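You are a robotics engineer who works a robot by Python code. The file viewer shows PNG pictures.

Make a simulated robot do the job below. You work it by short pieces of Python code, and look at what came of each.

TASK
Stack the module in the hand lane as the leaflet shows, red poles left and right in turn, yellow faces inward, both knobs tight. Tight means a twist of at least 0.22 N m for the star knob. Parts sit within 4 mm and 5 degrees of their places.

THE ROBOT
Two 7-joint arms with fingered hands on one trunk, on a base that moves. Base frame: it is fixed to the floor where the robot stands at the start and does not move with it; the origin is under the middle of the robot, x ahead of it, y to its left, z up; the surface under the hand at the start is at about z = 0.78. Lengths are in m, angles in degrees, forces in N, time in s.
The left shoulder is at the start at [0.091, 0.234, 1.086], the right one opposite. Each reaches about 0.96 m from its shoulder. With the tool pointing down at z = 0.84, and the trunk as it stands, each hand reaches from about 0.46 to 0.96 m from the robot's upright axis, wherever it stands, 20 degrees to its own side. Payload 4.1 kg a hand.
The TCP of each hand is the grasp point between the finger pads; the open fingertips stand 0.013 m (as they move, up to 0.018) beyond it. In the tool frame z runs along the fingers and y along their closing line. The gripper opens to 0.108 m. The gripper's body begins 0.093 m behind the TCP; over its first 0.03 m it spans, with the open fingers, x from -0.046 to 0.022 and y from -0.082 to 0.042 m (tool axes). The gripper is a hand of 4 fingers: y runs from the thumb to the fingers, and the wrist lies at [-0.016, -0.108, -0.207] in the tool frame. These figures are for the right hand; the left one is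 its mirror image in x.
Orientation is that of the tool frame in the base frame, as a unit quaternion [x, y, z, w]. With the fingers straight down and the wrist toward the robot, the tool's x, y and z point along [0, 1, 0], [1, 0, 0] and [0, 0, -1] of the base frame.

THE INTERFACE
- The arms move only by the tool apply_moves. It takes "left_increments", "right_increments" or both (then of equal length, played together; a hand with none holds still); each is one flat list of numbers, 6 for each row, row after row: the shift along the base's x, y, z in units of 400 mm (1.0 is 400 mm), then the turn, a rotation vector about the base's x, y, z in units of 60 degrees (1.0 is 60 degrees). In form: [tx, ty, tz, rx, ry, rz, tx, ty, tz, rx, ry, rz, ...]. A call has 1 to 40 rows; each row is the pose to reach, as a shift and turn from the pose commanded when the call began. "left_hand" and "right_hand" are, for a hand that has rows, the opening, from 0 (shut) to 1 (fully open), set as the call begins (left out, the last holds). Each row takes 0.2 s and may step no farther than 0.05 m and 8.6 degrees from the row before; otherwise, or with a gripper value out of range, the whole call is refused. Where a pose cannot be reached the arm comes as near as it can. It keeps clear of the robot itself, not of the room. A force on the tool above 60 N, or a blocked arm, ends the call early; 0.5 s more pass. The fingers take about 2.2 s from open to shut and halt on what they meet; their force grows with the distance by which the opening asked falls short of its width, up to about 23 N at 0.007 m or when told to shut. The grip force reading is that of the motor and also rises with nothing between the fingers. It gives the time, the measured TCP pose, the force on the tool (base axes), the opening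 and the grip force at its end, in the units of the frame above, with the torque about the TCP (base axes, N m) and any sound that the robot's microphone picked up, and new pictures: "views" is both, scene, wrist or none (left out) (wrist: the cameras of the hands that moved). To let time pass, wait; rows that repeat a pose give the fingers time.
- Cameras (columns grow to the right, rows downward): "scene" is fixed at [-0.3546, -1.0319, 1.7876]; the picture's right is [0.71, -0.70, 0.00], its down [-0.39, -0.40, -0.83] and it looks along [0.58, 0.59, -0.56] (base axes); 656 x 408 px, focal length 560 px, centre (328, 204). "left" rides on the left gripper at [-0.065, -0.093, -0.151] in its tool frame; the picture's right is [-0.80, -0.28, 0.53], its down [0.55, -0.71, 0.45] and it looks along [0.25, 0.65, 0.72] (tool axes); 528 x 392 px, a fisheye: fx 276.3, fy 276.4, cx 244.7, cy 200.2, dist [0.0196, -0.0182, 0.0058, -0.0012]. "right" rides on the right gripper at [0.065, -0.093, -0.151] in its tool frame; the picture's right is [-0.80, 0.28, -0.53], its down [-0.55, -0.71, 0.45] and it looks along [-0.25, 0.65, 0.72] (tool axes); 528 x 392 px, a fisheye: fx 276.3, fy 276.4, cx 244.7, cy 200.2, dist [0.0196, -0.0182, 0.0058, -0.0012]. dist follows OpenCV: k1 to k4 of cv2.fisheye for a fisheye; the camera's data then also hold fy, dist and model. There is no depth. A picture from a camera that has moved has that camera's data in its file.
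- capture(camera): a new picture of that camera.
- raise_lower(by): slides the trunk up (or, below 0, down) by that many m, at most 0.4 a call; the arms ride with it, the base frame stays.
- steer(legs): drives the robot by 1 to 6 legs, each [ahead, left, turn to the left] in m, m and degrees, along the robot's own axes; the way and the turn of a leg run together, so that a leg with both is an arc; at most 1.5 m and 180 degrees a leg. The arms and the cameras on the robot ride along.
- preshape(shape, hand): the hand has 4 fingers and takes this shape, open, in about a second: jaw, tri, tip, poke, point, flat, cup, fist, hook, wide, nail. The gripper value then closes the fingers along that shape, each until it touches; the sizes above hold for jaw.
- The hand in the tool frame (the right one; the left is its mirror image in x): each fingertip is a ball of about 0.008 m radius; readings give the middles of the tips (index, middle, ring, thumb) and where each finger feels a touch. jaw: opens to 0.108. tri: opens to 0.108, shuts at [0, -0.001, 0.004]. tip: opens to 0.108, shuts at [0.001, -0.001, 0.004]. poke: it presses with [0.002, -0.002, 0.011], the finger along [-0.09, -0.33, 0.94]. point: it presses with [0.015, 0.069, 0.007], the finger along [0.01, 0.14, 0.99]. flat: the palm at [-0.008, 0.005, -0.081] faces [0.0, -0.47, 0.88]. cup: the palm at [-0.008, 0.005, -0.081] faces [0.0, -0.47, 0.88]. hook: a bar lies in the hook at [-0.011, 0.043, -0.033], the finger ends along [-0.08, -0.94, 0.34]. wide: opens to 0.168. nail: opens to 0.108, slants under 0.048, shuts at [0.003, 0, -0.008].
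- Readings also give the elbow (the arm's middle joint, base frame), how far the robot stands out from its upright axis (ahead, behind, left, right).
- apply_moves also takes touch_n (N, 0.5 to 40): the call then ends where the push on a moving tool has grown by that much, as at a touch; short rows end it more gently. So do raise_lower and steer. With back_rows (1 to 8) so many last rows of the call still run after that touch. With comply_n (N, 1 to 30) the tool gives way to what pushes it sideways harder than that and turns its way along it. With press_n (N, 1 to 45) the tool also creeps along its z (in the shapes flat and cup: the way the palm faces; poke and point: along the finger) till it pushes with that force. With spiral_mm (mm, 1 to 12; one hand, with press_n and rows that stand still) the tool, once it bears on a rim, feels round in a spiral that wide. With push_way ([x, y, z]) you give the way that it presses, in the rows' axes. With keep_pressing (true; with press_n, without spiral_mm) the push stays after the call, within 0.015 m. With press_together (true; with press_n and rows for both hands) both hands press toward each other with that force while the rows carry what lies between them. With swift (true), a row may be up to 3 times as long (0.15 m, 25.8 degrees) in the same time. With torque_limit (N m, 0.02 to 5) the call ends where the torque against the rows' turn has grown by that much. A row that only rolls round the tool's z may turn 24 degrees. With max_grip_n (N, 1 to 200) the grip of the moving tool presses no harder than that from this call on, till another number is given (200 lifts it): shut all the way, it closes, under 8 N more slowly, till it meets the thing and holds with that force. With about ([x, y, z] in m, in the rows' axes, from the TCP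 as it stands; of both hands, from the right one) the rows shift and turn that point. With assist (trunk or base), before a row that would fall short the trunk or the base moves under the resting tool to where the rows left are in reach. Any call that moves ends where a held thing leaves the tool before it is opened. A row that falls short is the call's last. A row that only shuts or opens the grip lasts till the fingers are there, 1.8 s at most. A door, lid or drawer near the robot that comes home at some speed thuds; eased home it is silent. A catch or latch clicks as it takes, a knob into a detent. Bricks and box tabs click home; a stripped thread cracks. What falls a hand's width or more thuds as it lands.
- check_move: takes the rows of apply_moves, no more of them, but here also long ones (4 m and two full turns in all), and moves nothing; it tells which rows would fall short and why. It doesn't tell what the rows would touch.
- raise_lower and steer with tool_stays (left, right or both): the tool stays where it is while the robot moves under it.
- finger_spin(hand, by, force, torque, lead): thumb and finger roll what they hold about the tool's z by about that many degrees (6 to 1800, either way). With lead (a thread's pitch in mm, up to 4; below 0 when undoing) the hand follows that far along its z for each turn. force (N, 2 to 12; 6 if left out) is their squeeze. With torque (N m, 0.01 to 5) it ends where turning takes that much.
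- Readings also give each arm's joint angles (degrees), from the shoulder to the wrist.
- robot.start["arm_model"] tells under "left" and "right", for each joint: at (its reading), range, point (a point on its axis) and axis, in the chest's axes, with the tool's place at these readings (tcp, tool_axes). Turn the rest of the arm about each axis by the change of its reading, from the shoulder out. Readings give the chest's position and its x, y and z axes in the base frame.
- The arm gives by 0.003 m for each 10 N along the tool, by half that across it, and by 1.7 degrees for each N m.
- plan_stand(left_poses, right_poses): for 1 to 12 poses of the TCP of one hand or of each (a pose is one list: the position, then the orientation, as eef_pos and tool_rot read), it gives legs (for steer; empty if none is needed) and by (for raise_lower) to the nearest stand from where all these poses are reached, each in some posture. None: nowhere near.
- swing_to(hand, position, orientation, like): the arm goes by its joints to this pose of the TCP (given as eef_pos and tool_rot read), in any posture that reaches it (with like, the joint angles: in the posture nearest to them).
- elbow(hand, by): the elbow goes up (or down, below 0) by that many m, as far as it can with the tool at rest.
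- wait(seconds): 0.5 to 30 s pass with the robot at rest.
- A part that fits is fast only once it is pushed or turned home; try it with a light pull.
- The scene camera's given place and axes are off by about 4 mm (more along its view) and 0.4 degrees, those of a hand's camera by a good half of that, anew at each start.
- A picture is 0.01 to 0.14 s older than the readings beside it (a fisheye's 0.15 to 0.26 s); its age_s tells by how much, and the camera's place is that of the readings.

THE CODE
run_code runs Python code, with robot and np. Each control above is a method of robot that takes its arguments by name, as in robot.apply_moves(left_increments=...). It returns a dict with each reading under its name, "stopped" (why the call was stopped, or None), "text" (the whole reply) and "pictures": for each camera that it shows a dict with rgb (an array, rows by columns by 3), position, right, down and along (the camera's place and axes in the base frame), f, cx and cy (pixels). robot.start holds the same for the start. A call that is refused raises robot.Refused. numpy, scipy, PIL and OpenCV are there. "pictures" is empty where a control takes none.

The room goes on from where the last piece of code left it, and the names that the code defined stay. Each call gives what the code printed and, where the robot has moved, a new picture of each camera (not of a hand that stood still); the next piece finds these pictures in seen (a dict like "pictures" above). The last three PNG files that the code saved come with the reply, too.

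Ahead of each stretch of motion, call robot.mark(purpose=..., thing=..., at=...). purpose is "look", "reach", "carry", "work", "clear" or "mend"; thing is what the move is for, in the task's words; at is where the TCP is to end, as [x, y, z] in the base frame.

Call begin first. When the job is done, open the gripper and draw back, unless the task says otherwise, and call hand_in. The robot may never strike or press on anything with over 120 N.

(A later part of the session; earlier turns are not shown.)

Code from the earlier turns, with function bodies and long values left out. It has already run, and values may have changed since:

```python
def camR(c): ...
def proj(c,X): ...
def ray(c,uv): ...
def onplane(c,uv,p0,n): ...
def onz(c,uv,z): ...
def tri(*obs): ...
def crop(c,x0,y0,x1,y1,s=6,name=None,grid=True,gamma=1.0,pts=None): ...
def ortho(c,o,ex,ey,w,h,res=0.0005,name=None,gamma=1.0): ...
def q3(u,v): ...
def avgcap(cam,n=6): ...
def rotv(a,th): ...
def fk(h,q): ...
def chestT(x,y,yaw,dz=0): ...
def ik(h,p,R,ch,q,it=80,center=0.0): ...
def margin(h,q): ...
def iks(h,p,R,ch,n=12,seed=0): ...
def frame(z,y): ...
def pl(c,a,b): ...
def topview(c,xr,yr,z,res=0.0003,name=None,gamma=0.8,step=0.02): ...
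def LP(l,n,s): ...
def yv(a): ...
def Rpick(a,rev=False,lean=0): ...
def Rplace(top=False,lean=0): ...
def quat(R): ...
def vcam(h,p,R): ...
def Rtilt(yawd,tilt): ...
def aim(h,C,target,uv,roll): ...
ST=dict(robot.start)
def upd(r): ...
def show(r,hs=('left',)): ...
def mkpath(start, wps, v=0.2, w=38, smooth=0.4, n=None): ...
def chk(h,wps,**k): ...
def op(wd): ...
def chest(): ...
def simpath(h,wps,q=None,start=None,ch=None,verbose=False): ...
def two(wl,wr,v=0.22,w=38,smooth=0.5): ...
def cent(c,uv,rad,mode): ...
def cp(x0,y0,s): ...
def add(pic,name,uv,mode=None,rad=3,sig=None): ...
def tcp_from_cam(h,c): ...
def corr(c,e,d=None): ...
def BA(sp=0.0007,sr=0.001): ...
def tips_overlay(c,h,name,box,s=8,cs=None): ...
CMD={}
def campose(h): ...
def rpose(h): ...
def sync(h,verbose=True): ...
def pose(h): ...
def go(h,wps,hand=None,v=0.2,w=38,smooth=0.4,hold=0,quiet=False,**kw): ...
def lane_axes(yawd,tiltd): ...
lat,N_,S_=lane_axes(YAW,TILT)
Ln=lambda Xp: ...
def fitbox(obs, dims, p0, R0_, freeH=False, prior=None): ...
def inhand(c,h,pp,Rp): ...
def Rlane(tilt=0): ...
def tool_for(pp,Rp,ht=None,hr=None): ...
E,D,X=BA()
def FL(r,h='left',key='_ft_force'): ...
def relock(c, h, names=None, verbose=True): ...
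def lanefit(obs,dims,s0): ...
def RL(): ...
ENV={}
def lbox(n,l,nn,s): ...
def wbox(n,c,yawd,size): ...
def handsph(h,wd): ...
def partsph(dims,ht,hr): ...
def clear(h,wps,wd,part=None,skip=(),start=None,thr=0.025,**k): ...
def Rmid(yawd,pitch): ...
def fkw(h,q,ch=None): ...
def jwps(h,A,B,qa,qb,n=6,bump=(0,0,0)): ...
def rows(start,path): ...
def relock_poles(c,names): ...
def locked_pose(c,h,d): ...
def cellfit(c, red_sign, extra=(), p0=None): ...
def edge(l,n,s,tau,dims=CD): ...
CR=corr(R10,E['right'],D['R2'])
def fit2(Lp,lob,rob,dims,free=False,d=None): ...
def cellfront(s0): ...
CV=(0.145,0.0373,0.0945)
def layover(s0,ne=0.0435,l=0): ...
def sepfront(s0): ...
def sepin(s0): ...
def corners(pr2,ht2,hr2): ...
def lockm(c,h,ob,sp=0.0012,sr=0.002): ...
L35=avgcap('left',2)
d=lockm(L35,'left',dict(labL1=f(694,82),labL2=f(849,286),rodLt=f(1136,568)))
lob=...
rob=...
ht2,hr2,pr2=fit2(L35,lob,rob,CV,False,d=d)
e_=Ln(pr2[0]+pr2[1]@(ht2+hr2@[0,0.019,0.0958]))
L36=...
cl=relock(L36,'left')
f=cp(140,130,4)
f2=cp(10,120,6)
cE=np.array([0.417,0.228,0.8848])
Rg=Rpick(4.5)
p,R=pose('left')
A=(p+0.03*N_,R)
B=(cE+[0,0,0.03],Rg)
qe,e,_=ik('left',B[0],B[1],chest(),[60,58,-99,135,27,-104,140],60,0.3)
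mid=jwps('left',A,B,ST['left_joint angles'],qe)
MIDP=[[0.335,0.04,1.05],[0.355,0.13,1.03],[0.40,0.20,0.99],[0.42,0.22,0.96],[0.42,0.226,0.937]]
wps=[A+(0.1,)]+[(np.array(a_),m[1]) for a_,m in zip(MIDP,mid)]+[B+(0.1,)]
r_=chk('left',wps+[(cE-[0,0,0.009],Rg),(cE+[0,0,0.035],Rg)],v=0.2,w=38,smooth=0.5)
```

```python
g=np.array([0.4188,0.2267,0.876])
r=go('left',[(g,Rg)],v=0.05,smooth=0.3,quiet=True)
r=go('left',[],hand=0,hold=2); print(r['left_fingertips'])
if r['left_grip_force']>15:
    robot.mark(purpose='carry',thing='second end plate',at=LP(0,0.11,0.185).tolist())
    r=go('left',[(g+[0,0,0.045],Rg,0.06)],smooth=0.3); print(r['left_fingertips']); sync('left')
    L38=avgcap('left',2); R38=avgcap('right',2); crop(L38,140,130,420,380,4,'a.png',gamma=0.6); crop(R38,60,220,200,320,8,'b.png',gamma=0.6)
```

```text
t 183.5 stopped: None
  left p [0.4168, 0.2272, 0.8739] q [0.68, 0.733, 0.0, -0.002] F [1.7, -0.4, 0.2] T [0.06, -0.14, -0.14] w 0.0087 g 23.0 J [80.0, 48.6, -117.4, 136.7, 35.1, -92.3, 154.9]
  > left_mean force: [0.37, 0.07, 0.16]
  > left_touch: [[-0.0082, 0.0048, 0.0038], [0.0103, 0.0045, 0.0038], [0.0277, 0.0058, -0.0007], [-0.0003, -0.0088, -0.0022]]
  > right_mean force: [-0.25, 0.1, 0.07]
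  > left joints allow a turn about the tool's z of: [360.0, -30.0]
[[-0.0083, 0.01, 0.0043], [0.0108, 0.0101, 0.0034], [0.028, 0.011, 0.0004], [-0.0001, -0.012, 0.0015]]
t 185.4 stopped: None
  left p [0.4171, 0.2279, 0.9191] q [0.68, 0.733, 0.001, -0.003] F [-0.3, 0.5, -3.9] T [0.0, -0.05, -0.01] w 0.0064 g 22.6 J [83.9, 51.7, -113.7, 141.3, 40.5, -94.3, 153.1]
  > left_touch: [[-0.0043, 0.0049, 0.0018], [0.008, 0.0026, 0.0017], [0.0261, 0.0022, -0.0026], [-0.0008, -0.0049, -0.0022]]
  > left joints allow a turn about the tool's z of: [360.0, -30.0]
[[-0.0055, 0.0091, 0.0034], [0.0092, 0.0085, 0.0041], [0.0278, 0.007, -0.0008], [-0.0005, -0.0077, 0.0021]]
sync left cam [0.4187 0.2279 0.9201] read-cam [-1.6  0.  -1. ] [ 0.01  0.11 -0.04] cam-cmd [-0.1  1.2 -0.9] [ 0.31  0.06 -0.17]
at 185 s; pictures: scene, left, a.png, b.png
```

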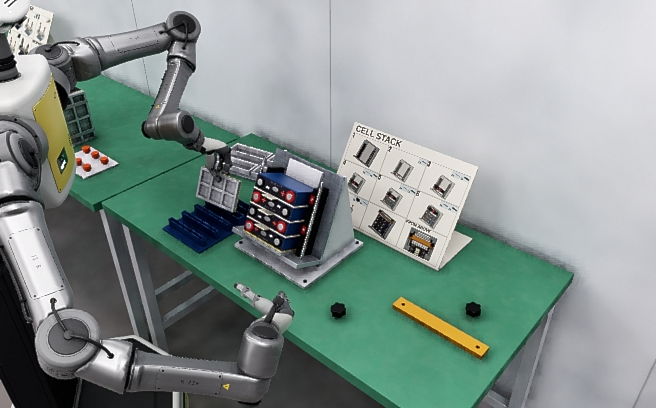

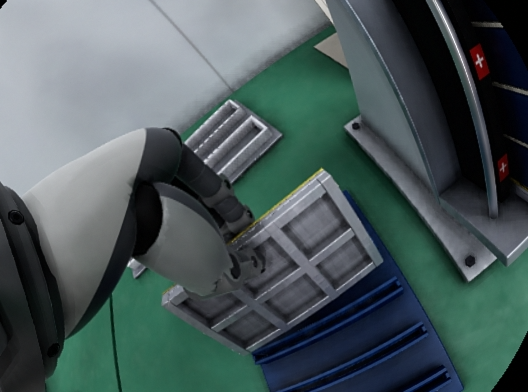

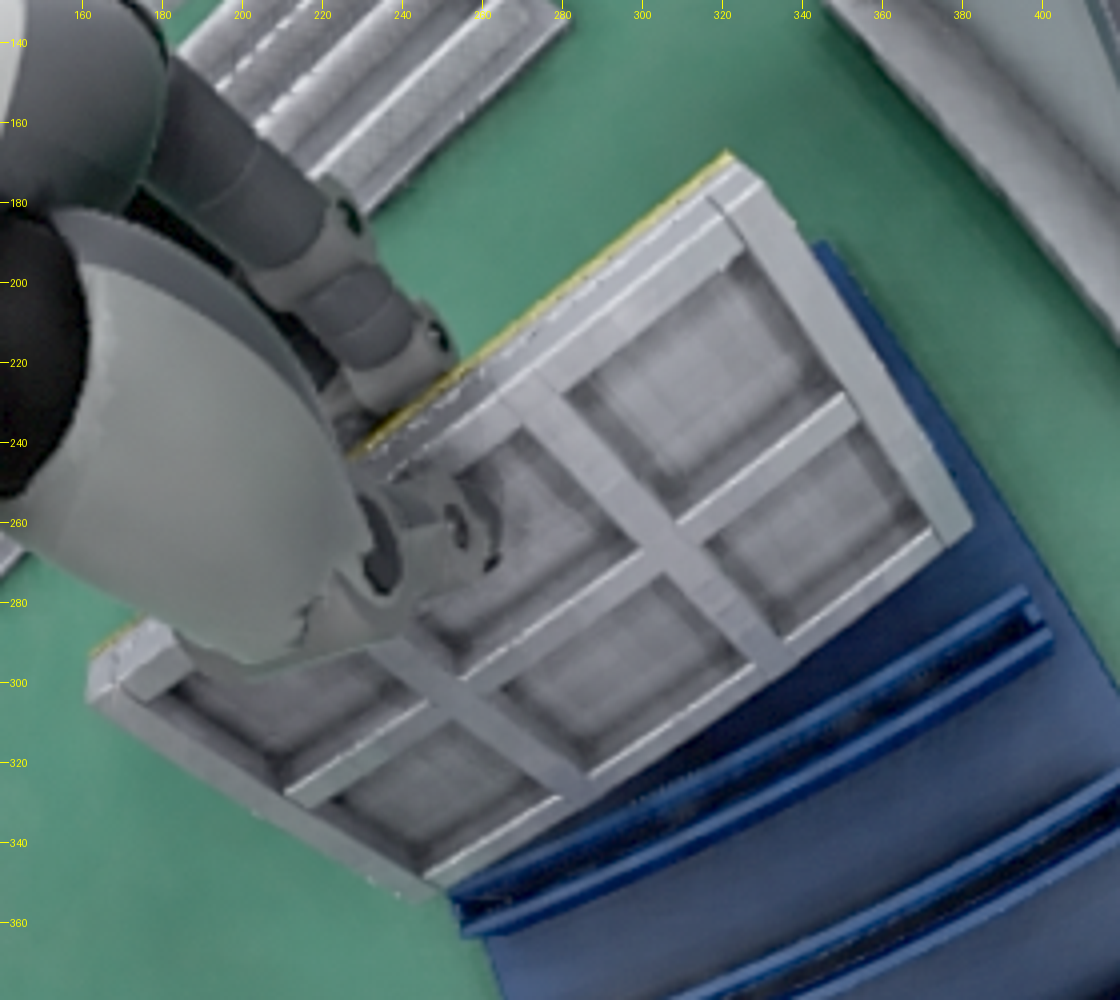

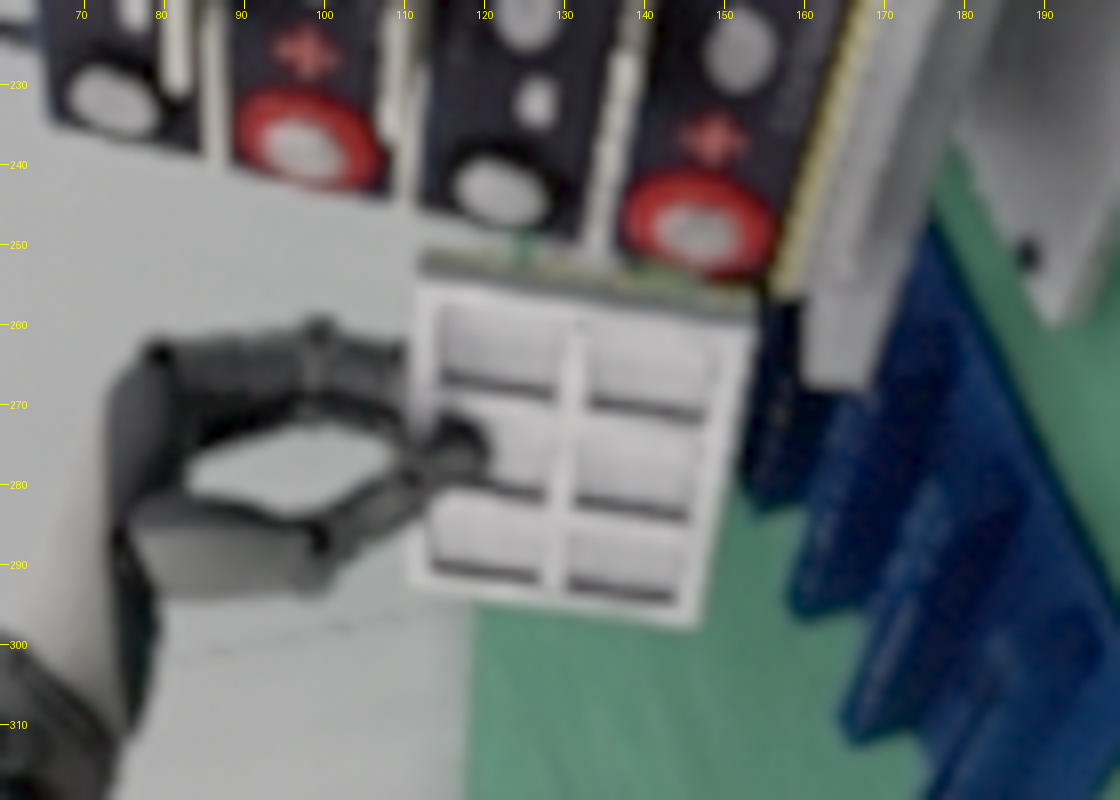

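```python
ED=(0.148,0.0127,0.097)
f=cp(140,130,4); f2=cp(60,220,8)
lob=[((-1,1,0),f(725,150)),((-1,-1,0),f(765,183)),((-1,-1,1),f(973,525)),((1,-1,1),f(418,902)),((1,-1,0),f(86,702)),((1,1,0),f(90,657))]
rob=[((-1,1,0),f2(420,250)),((-1,-1,0),f2(418,280)),((-1,-1,1),f2(757,325)),((1,-1,1),f2(698,628)),((1,-1,0),f2(410,585))]
HT,HR,pr=fit2(L38,lob,rob,ED,False,d=np.zeros(6))
del ENV['ep2']; wbox('rack',[0.37,0.222,0.798],4.5,[0.25,0.165,0.028]); s0=0.177
p,R=pose('left'); Bp=edge(0,0.07,s0+0.03,14,ED); print(Bp[0],Bp[1][:,2])
qe,e,_=ik('left',Bp[0],Bp[1],chest(),[123,10,-110,90,105,-65,-45],60,0.3); print(qe,e)
mid=jwps('left',(p,R),Bp,ST['left_joint angles'],qe)
for a_,b_ in mid: print(a_,b_[:,2],b_[:,1])
```

```text
in hand mm [ -0.2   3.2 -10.4] deg [22.6 -0.3 -7.2] dims [148.   12.7  97. ] res [ 1.   1.4 -0.7 -0.4 -0.  -0.5 -0.2  0.3 -0.1  0.4  0.2 -0.  -0.2 -0.9 -0.8 -0.5 -0.8  0.4 -0.3 -1.2 -0.7 -0.8]
 lane: top [280.4  24.1  98.9] edge [278.9  15.4   2.1] x-axis [ 0.992  0.12  -0.026] tau 88.6 tool-cmd [-0.  0.  0.]
[ 0.3815 -0.0569  1.1051] [ 0.4884  0.0581 -0.8707]
[105.9945  20.2601 -84.4569  79.2001 117.1294 -83.8509 -71.9475] 2.1780921139717675e-16
[0.442  0.2051 0.9287] [ 0.0104  0.3944 -0.9189] [ 0.9477 -0.297  -0.1167]
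[0.4556 0.175  0.9572] [ 0.0921  0.6625 -0.7434] [ 0.7322 -0.551  -0.4003]
[0.4591 0.1343 0.9962] [ 0.2502  0.7648 -0.5937] [ 0.3435 -0.6435 -0.6841]
[0.4516 0.0815 1.0358] [ 0.4439  0.6896 -0.5721] [-0.1597 -0.5673 -0.8078]
[0.4281 0.017  1.071 ] [ 0.5647  0.4413 -0.6974] [-0.6246 -0.3239 -0.7107]
at 185 s; pictures: none, as the robot has not moved
```

```python
MIDP=[[0.435,0.232,0.938],[0.44,0.225,0.985],[0.42,0.20,1.05],[0.385,0.125,1.11],[0.365,0.03,1.12]]
wps=[(np.array(a_),m[1]) for a_,m in zip(MIDP,mid)]+[Bp]
clear('left',wps,0.006,partsph(ED,HT,HR),v=0.16,w=34,smooth=0.5,thr=0.05); print(simpath('left',wps)[:3]); r_=chk('left',wps,v=0.16,w=34,smooth=0.5)
```

```text
clear {'part-rack': (21, 0.11), 'part-table': (48, 0.11), 'part-rod1': (24, 0.93), 'part-rail1': (31, 0.99), 'part-stack': (30, 0.99), 'part-rail-1': (31, 0.99), 'part-rod-1': (31, 0.99)} rows 32
(array([105.5815,  20.2586, -83.8557,  79.256 , 116.5935, -84.283 , -71.71  ]), np.float64(4.1408911866943185), np.float64(5.548621703708283e-16))
rows 32
every row is in reach
left fingertips at the last pose, as now bent (base frame): [[0.374, -0.052, 1.097], [0.375, -0.066, 1.097], [0.373, -0.085, 1.1], [0.388, -0.057, 1.107]]
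at 185 s; pictures: scene
```

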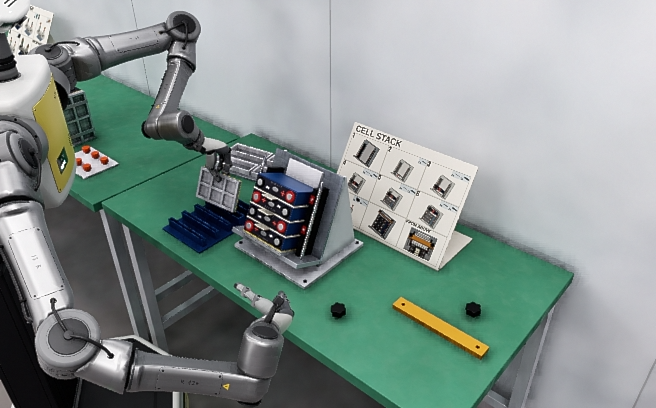

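```python
Bp=edge(0,0.07,s0+0.036,14,ED); MIDP[4]=[0.368,0.03,1.13]
wps=[(np.array(a_),m[1]) for a_,m in zip(MIDP,mid)]+[Bp]
r=go('left',wps,v=0.16,w=34,smooth=0.5); print(r['left_fingertips']); sync('left')
L39=avgcap('left',3); R39=avgcap('right',3)
crop(L39,140,130,500,392,4,'a.png',gamma=0.8); crop(R39,0,110,160,290,6,'b.png',gamma=0.7)
```

```text
t 192.4 stopped: None
  left p [0.3822, -0.0587, 1.1122] q [-0.671, 0.696, -0.154, 0.204] F [-0.1, 0.3, -4.1] T [0.0, 0.09, -0.02] w 0.0063 g 23.3 J [102.3, 20.5, -77.4, 80.5, 111.8, -89.2, -68.8]
  > left_touch: [[-0.0085, 0.0038, 0.0019], [0.0089, 0.0007, 0.0007], [0.026, -0.0002, -0.0029], [-0.0001, -0.007, -0.0027]]
  > left joints allow a turn about the tool's z of: [110.0, -220.0]
[[-0.0088, 0.0077, 0.0042], [0.0098, 0.0059, 0.0031], [0.027, 0.0057, -0.0021], [-0.0012, -0.0098, 0.0022]]
sync left cam [ 0.3835 -0.0573  1.1104] read-cam [-1.3 -1.4  1.8] [-0.08 -0.08 -0.06] cam-cmd [-0.4 -0.5 -0.2] [ 0.07 -0.08  0.22]
at 192 s; pictures: scene, left, a.png, b.png
```

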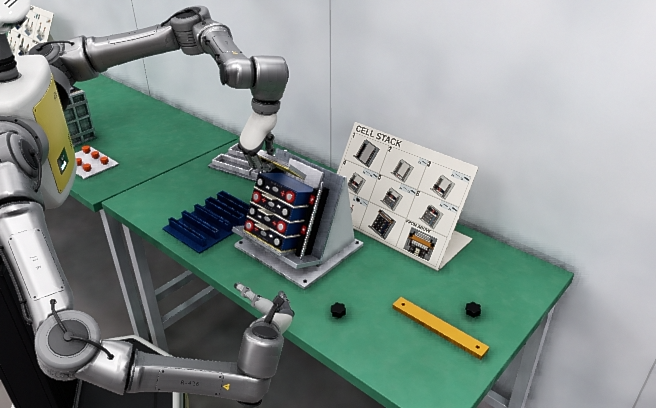

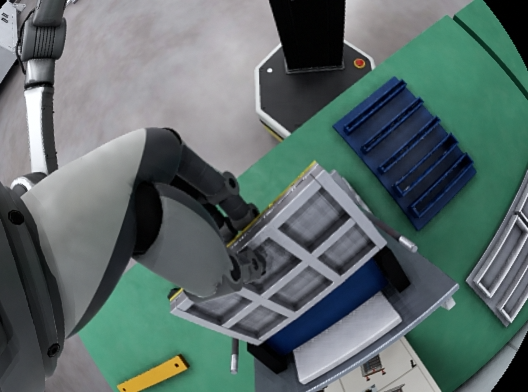

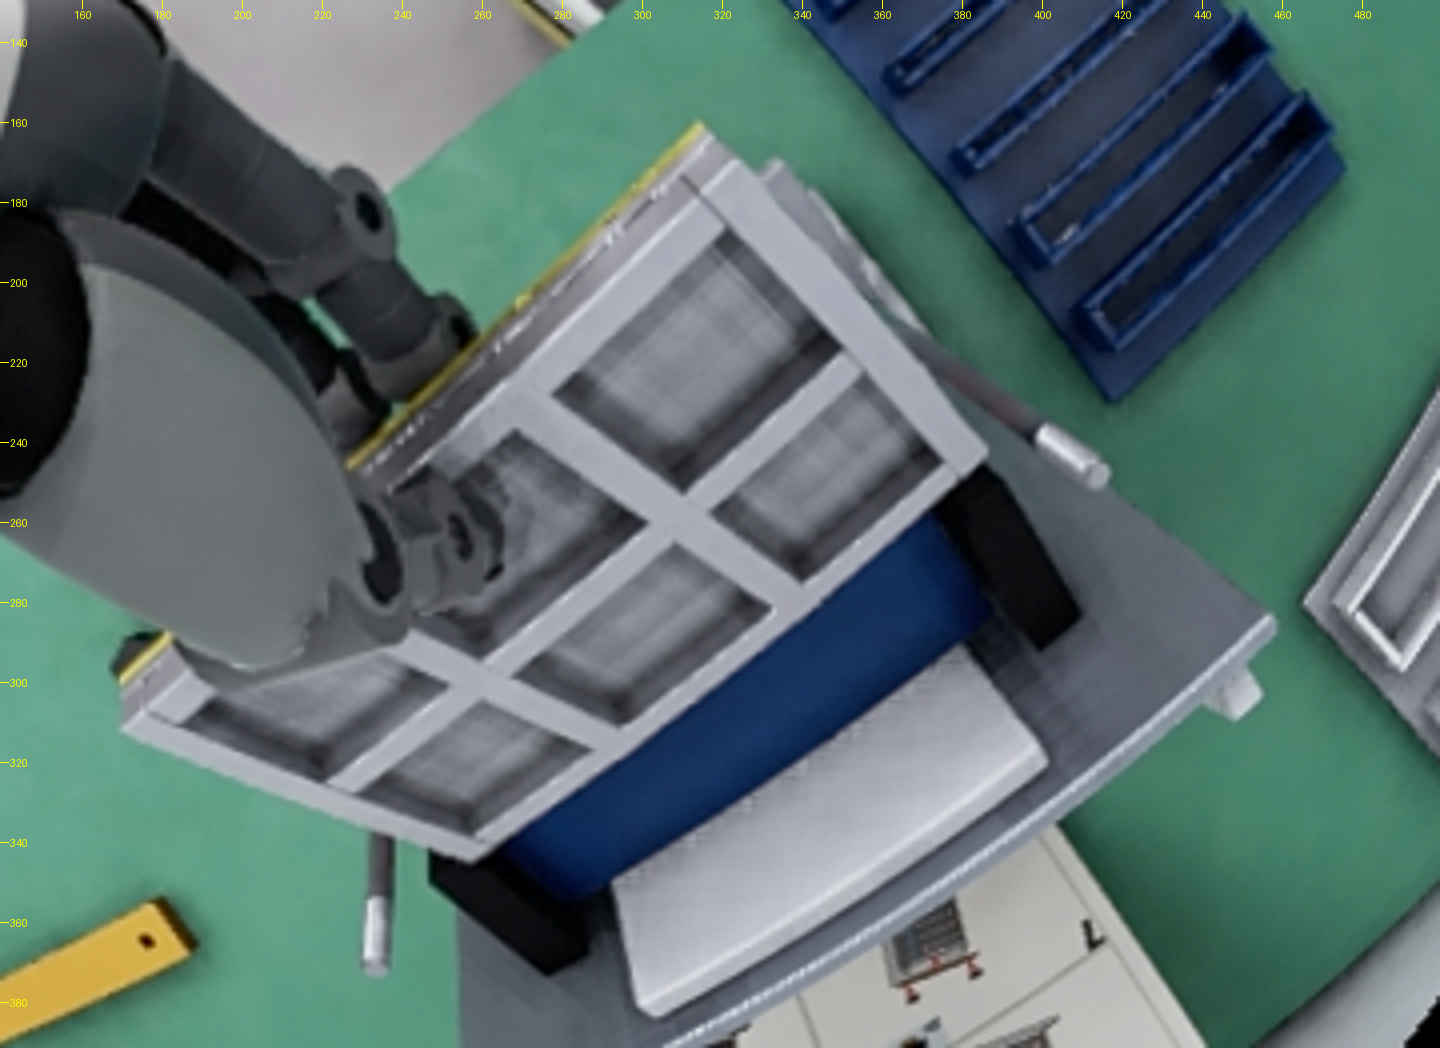

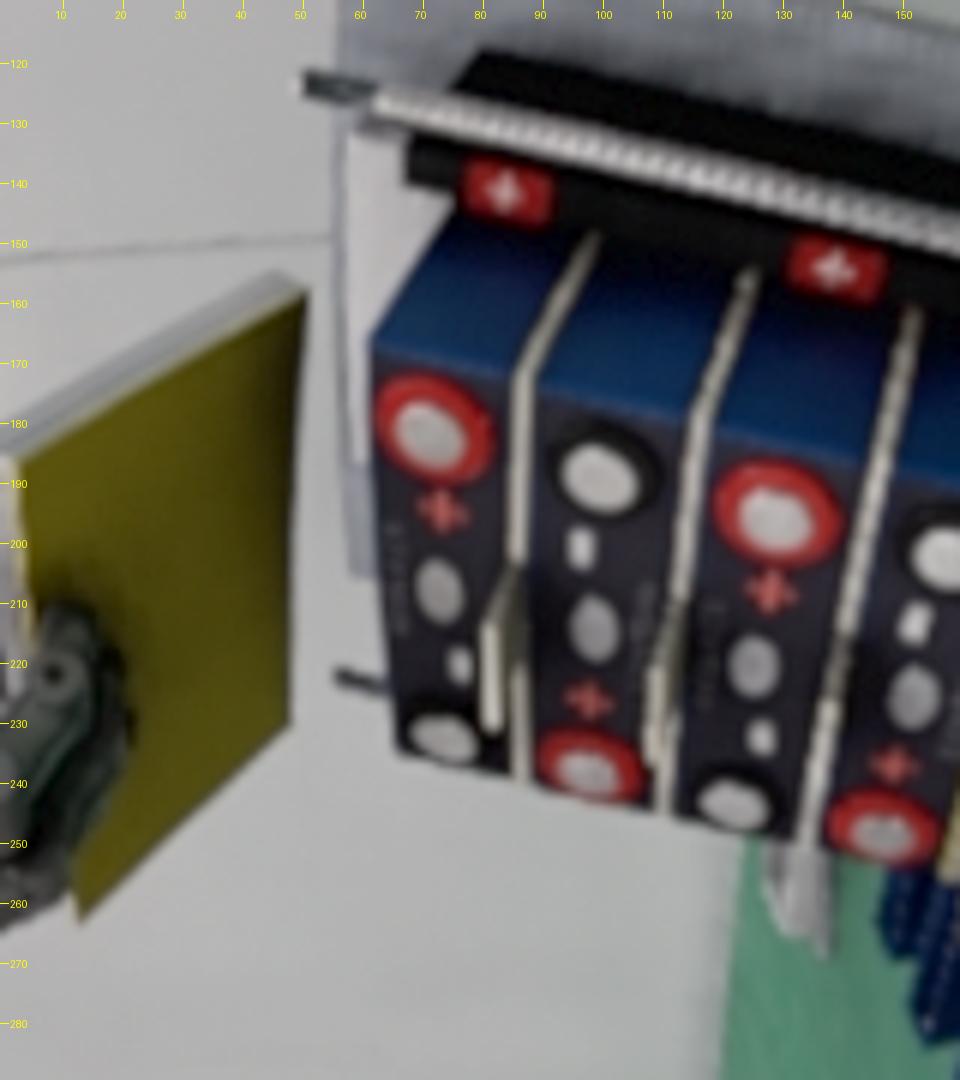

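```python
f=cp(140,130,4); f2=cp(0,110,6)
d=lockm(L39,'left',dict(rodLt=f(1097,474),rodRt=f(376,968)))
lob=[((-1,1,0),f(700,120)),((-1,-1,0),f(738,159)),((-1,-1,1),f(988,453)),((1,-1,1),f(471,864)),((1,-1,0),f(120,729)),((1,1,0),f(118,680))]
rob=[((1,1,1),f2(310,290)),((1,-1,1),f2(274,267)),((-1,1,1),f2(292,724)),((-1,1,0),f2(80,927)),((1,1,0),f2(19,466))]
HT,HR,pr=fit2(L39,lob,rob,ED,False,d=d); CMD['left']=pr
s0=0.1765
wps=[edge(0,0.058,s0+0.02,8,ED),edge(0,0.03,s0+0.005,4,ED),edge(0,0.022,s0+0.001,1,ED)]
w_=wps[-1]; print([(Ln(w_[0]+w_[1]@np.array(t))*1000).round(1) for t in ST['left_fingertips']])
clear('left',wps,0.0,partsph(ED,HT,HR),v=0.05,w=18,smooth=0.3,thr=0.02); r_=chk('left',wps,v=0.05,w=18,smooth=0.3)
```

```text
lock [-1.3 -0.9 -0.4 -0.1  1.  -2.1] [ 0.3  0.6 -0.6 -1. ]
in hand mm [  0.6   0.6 -12.7] deg [16.6 -7.7 -6.5] dims [148.   12.7  97. ] res [ 0.4  0.6 -0.2 -1.   0.3 -0.3  0.  -0.9 -0.2 -0.   0.3 -0.5  0.1 -1.3  0.3 -1.  -0.  -0.4 -0.4 -0.  -0.8 -0.8]
 lane: top [ -2.5 164.6 244.6] edge [ 10.7  76.1 206.8] x-axis [-0.991 -0.116 -0.074] tau 19.4 tool-cmd [-1.6 -0.9 -0.4]
[array([  8.3, 103.5, 174.5]), array([-10.2, 106.8, 174.8]), array([-26.5, 114.3, 175.1]), array([ -1.3, 101.4, 191. ])]
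clear {'hand-stack': (-2, 0.97), 'hand-tabC': (15, 0.97), 'part-rail-1': (4, 0.8), 'part-rail1': (4, 0.97), 'part-stack': (1, 0.97)} rows 10
rows 10
every row is in reach
left fingertips at the last pose, as now bent (base frame): [[0.401, -0.046, 1.032], [0.4, -0.065, 1.034], [0.395, -0.082, 1.037], [0.411, -0.055, 1.047]]
at 192 s; pictures: scene
```

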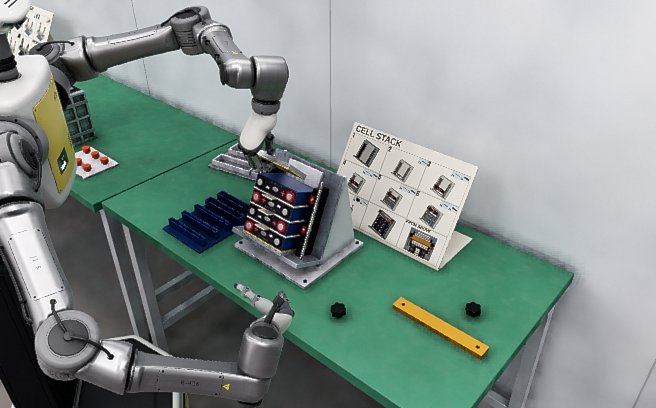

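```python
wps=[edge(0,0.06,s0+0.02,8,ED),edge(0,0.03,s0+0.014,3,ED)]
r=go('left',wps,v=0.05,w=18,smooth=0.3); print(r['left_fingertips'],FL(r))
L40=avgcap('left',3); R40=avgcap('right',3)
crop(L40,140,130,500,392,4,'a.png',gamma=0.8); crop(R40,0,110,160,290,6,'b.png',gamma=0.7)
```

```text
t 194.7 stopped: None
  left p [0.4021, -0.0554, 1.0575] q [-0.615, 0.683, -0.287, 0.27] F [1.1, 0.0, -3.2] T [-0.02, 0.11, 0.01] w 0.0064 g 23.5 J [101.7, 21.6, -88.1, 94.5, 93.3, -79.7, -61.5]
  > left_touch: [[-0.0081, 0.0042, 0.0032], [0.0083, 0.0019, 0.0017], [0.0258, -0.0002, -0.0035], [0.0003, -0.0057, -0.0039]]
  > left joints allow a turn about the tool's z of: [140.0, -200.0]
[[-0.0069, 0.0092, 0.0041], [0.0092, 0.0066, 0.0028], [0.0266, 0.0051, -0.0021], [-0.0007, -0.0094, 0.0011]] [-0.1 -2.3 -2.5]
at 195 s; pictures: scene, left, a.png, b.png
```

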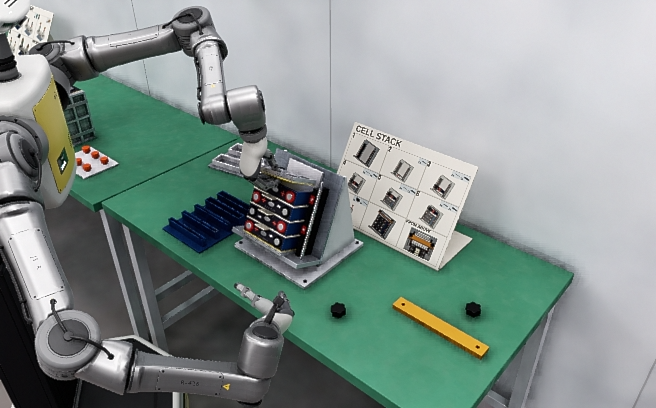

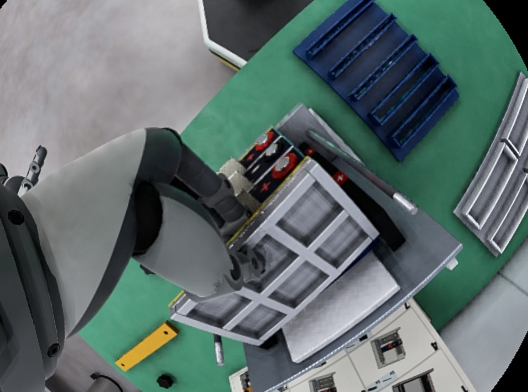

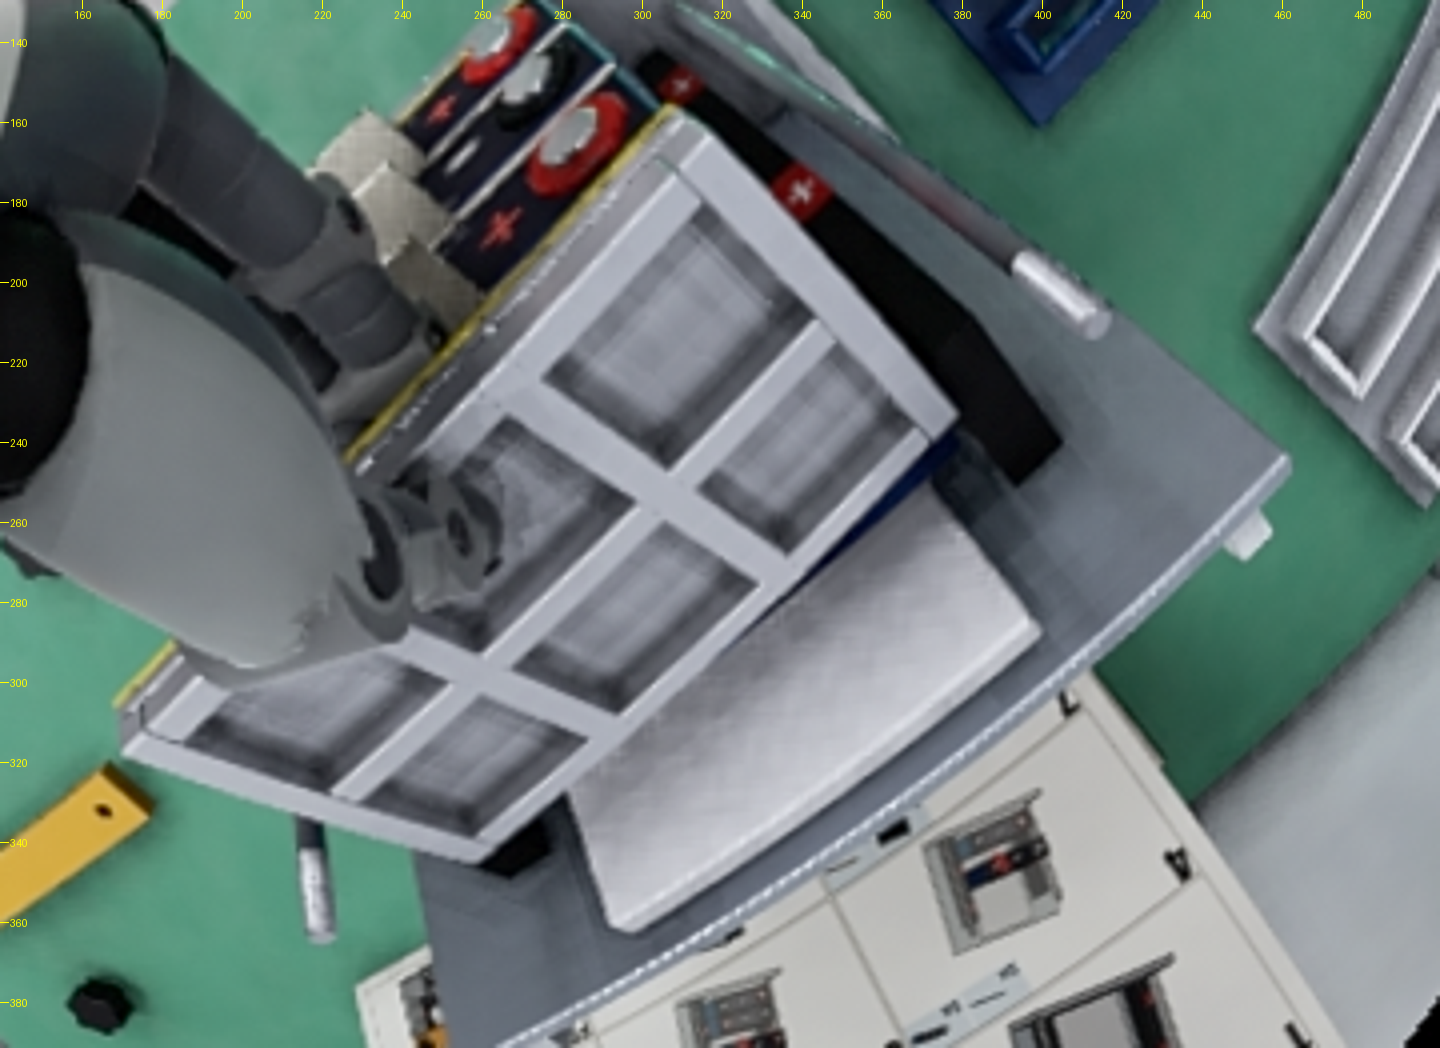

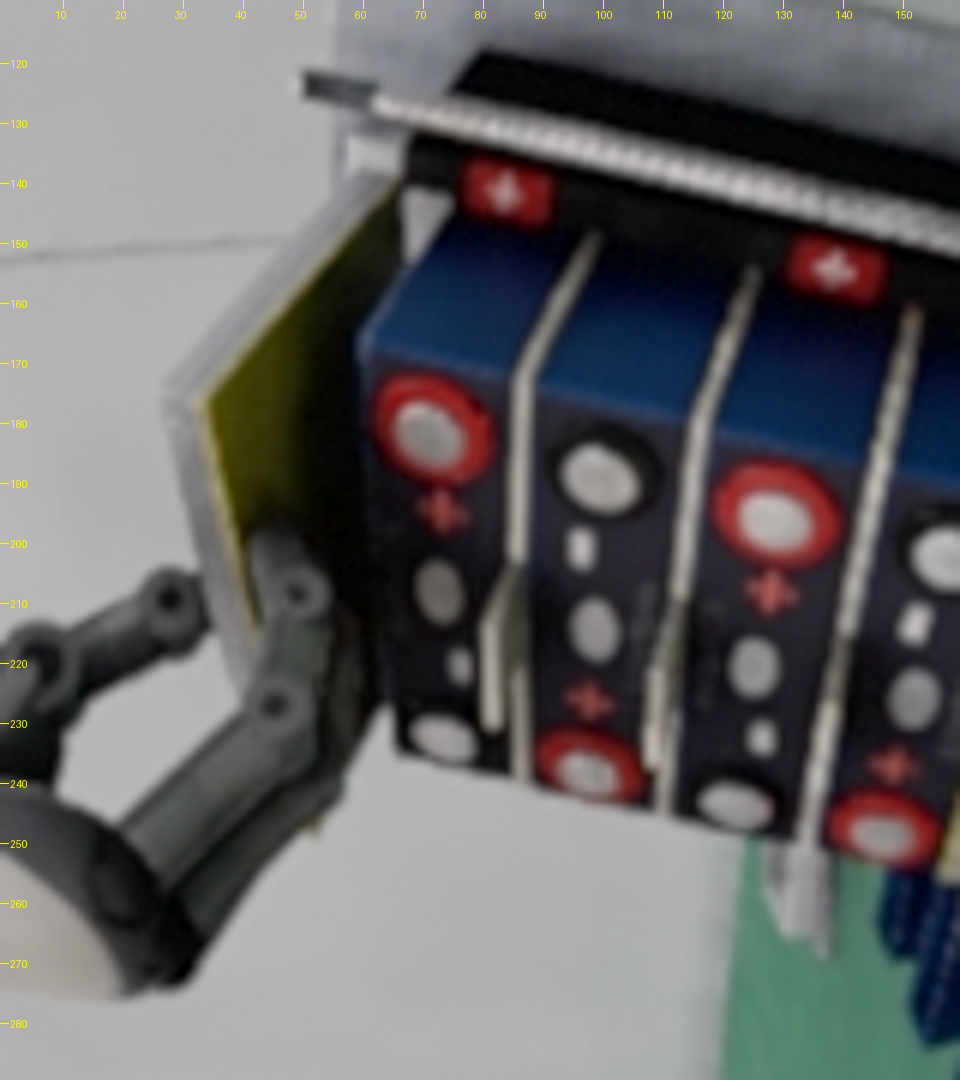

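```python
f=cp(140,130,4); f2=cp(0,110,6)
d=lockm(L40,'left',dict(rodLt=f(1096,323),rodRt=f(322,936),labL2=f(803,193),labL1=f(681,86)))
lob=[((-1,1,0),f(670,100)),((-1,-1,0),f(708,134)),((-1,-1,1),f(961,414)),((1,-1,1),f(476,866)),((1,-1,0),f(120,751)),((1,1,0),f(113,702))]
rob=[((1,1,0),f2(207,405)),((1,-1,0),f2(160,397)),((-1,1,0),f2(317,838))]
ht2,hr2,pr2=fit2(L40,lob,rob,ED,False,d=d)
for s in ((-1,1,1),(1,1,1),(-1,1,0),(1,1,0)): print(s,(Ln(pr2[0]+pr2[1]@(ht2+hr2@(np.array(s)*[0.074,0.00635,0.097])))*1000).round(1))
```

```text
lock [-1.2 -0.2  1.   0.9  1.9 -0.8] [ 0.4  1.2 -0.1 -0.  -0.9 -1.4  0.3 -0.5]
in hand mm [  1.1   2.  -13.4] deg [ 15.1  -7.1 -11.8] dims [148.   12.7  97. ] res [ 0.1  0.5  0.5 -1.4 -0.4  0.3 -0.2  0.  -0.1 -0.3  0.3 -0.6 -0.5 -1.  -0.4 -1.5 -0.4  0. ]
 lane: top [  0.1 127.1 201.1] edge [  0.1  31.  186.5] x-axis [-0.996 -0.014  0.088] tau 4.9 tool-cmd [ 0.6  0.4 -0. ]
(-1, 1, 1) [ 73.8  32.  180. ]
(1, 1, 1) [-73.6  30.  193. ]
(-1, 1, 0) [ 73.2 128.6 188.3]
(1, 1, 0) [-74.2 126.6 201.3]
at 195 s; pictures: none, as the robot has not moved
```

```python
HT,HR=ht2,hr2; CMD['left']=pr2
wps=[edge(0,0.029,s0+0.004,3,ED),edge(0,0.028,s0+0.0005,1,ED)]
w_=wps[-1]; print([(Ln(w_[0]+w_[1]@np.array(t))*1000).round(1) for t in ST['left_fingertips']])
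r=go('left',wps,v=0.02,w=10,smooth=0.3); print(r['left_fingertips'],FL(r))
L41=avgcap('left',2); R41=avgcap('right',2)
crop(L41,140,130,500,392,4,'a.png',gamma=0.8); crop(R41,0,110,160,290,6,'b.png',gamma=0.7)
```

```text
[array([  7.7, 108.8, 174.7]), array([ -8.4, 111.8, 174.6]), array([-25.2, 118.7, 174.2]), array([ -2.1, 107.8, 191.9])]
t 196.4 stopped: None
  left p [0.3986, -0.0552, 1.0416] q [-0.58, 0.699, -0.284, 0.308] F [0.8, 0.2, -3.1] T [-0.09, 0.04, -0.02] w 0.0064 g 23.0 J [102.0, 18.1, -90.5, 92.6, 92.6, -82.5, -63.0]
  > left_touch: [[-0.0094, 0.0038, 0.0024], [0.0088, 0.0012, 0.0013], [0.0257, 0.0, -0.0033], [0.0005, -0.0065, -0.0022]]
  > left joints allow a turn about the tool's z of: [130.0, -210.0]
[[-0.0087, 0.0088, 0.0042], [0.0101, 0.0075, 0.0032], [0.0273, 0.0049, -0.0018], [-0.0012, -0.0083, 0.0021]] [ 0.1 -2.  -2.5]
at 196 s; pictures: scene, left, a.png, b.png
```

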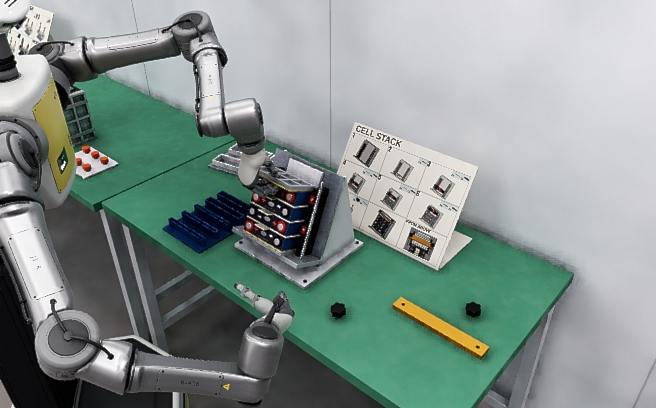

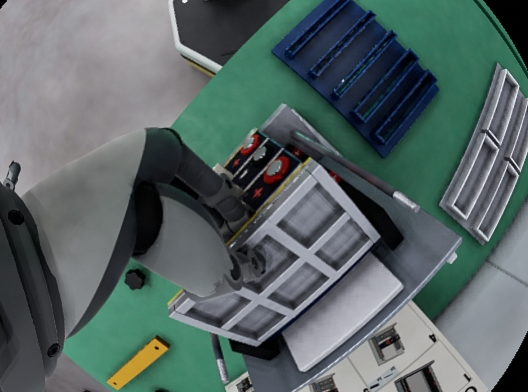

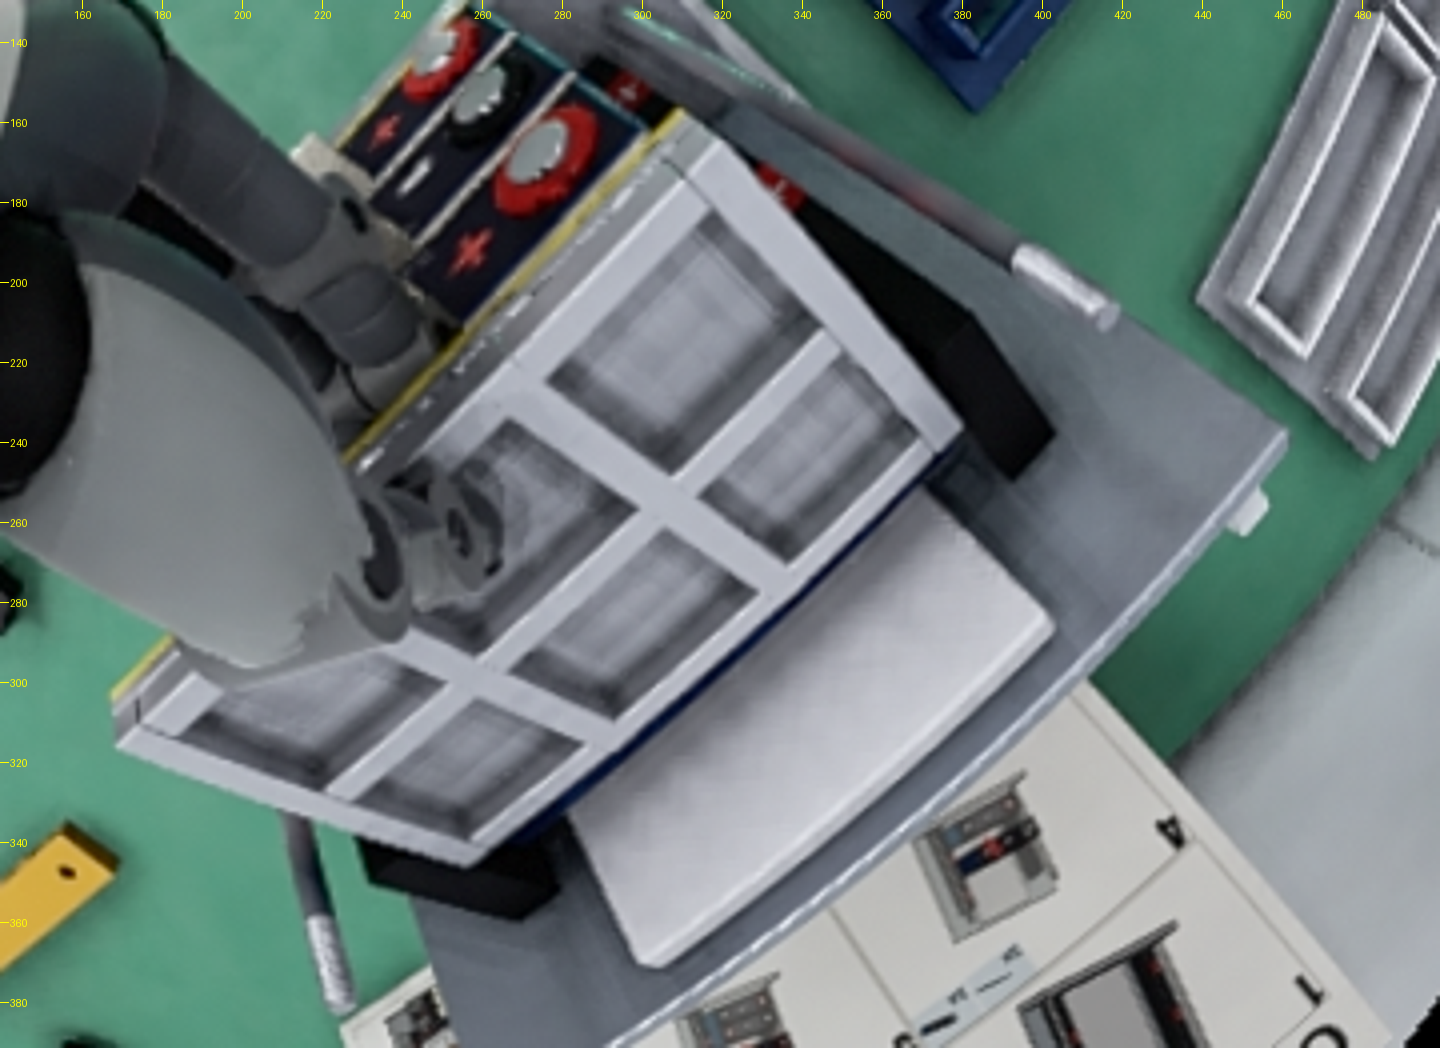

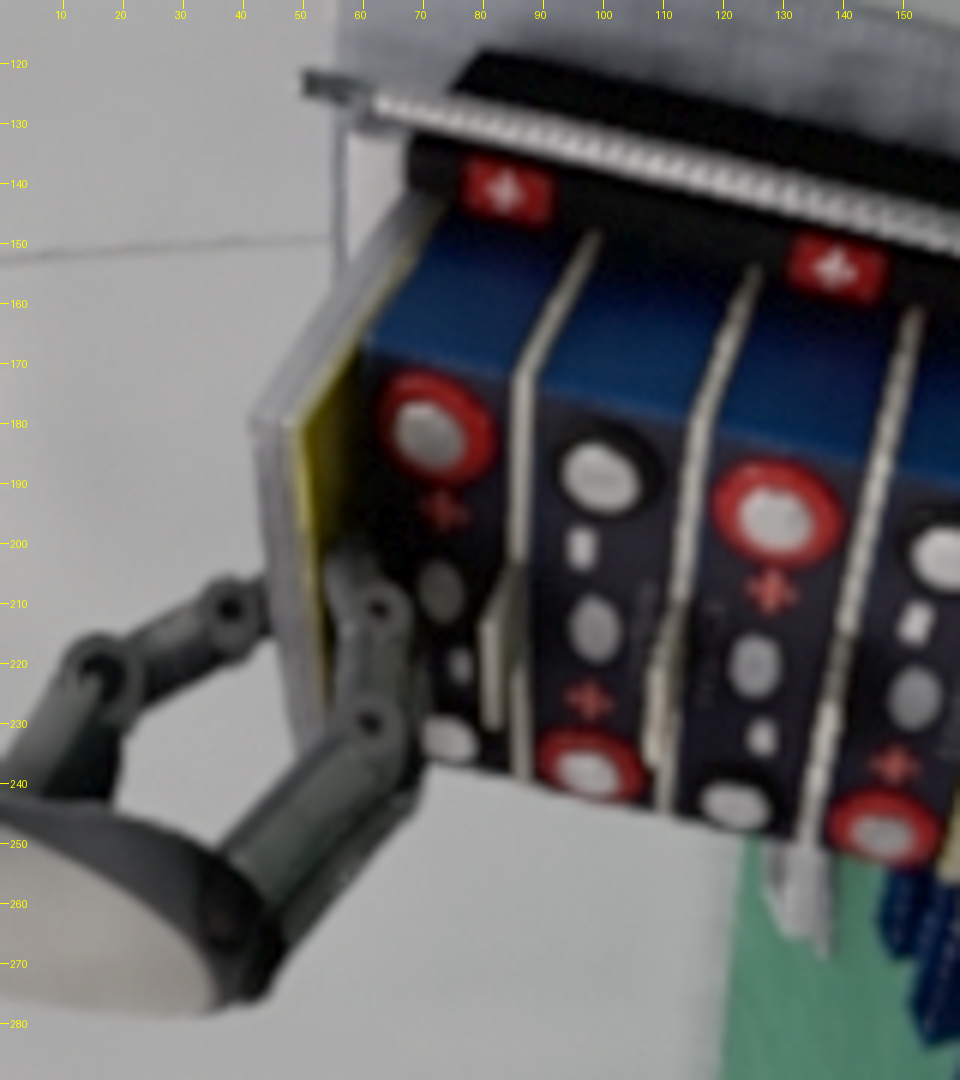

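```python
robot.mark(purpose='clear',thing='second end plate',at=pose('left')[0].tolist())
r=go('left',[],hand=op(0.03),hold=3); print(r['left_fingertips'])
L42=avgcap('left',3); R42=avgcap('right',3)
crop(L42,140,130,500,392,4,'a.png',gamma=0.8); crop(R42,20,110,200,290,6,'b.png',gamma=0.7)
```

```text
t 198.1 stopped: None
  left p [0.3988, -0.0549, 1.0414] q [-0.58, 0.698, -0.284, 0.31] F [-0.1, -0.1, 0.0] T [-0.02, 0.01, -0.02] w 0.0289 g 0.0 J [102.0, 18.0, -90.6, 92.5, 92.6, -82.5, -63.1]
  > left_mean force: [0.2, -0.1, -1.12]
  > right_mean force: [0.14, -0.14, 0.1]
  > left joints allow a turn about the tool's z of: [130.0, -210.0]
[[-0.009, 0.0225, 0.0043], [0.0099, 0.0226, 0.0042], [0.0271, 0.0231, -0.0009], [0.0021, -0.0233, 0.0031]]
at 198 s; pictures: scene, left, a.png, b.png
```

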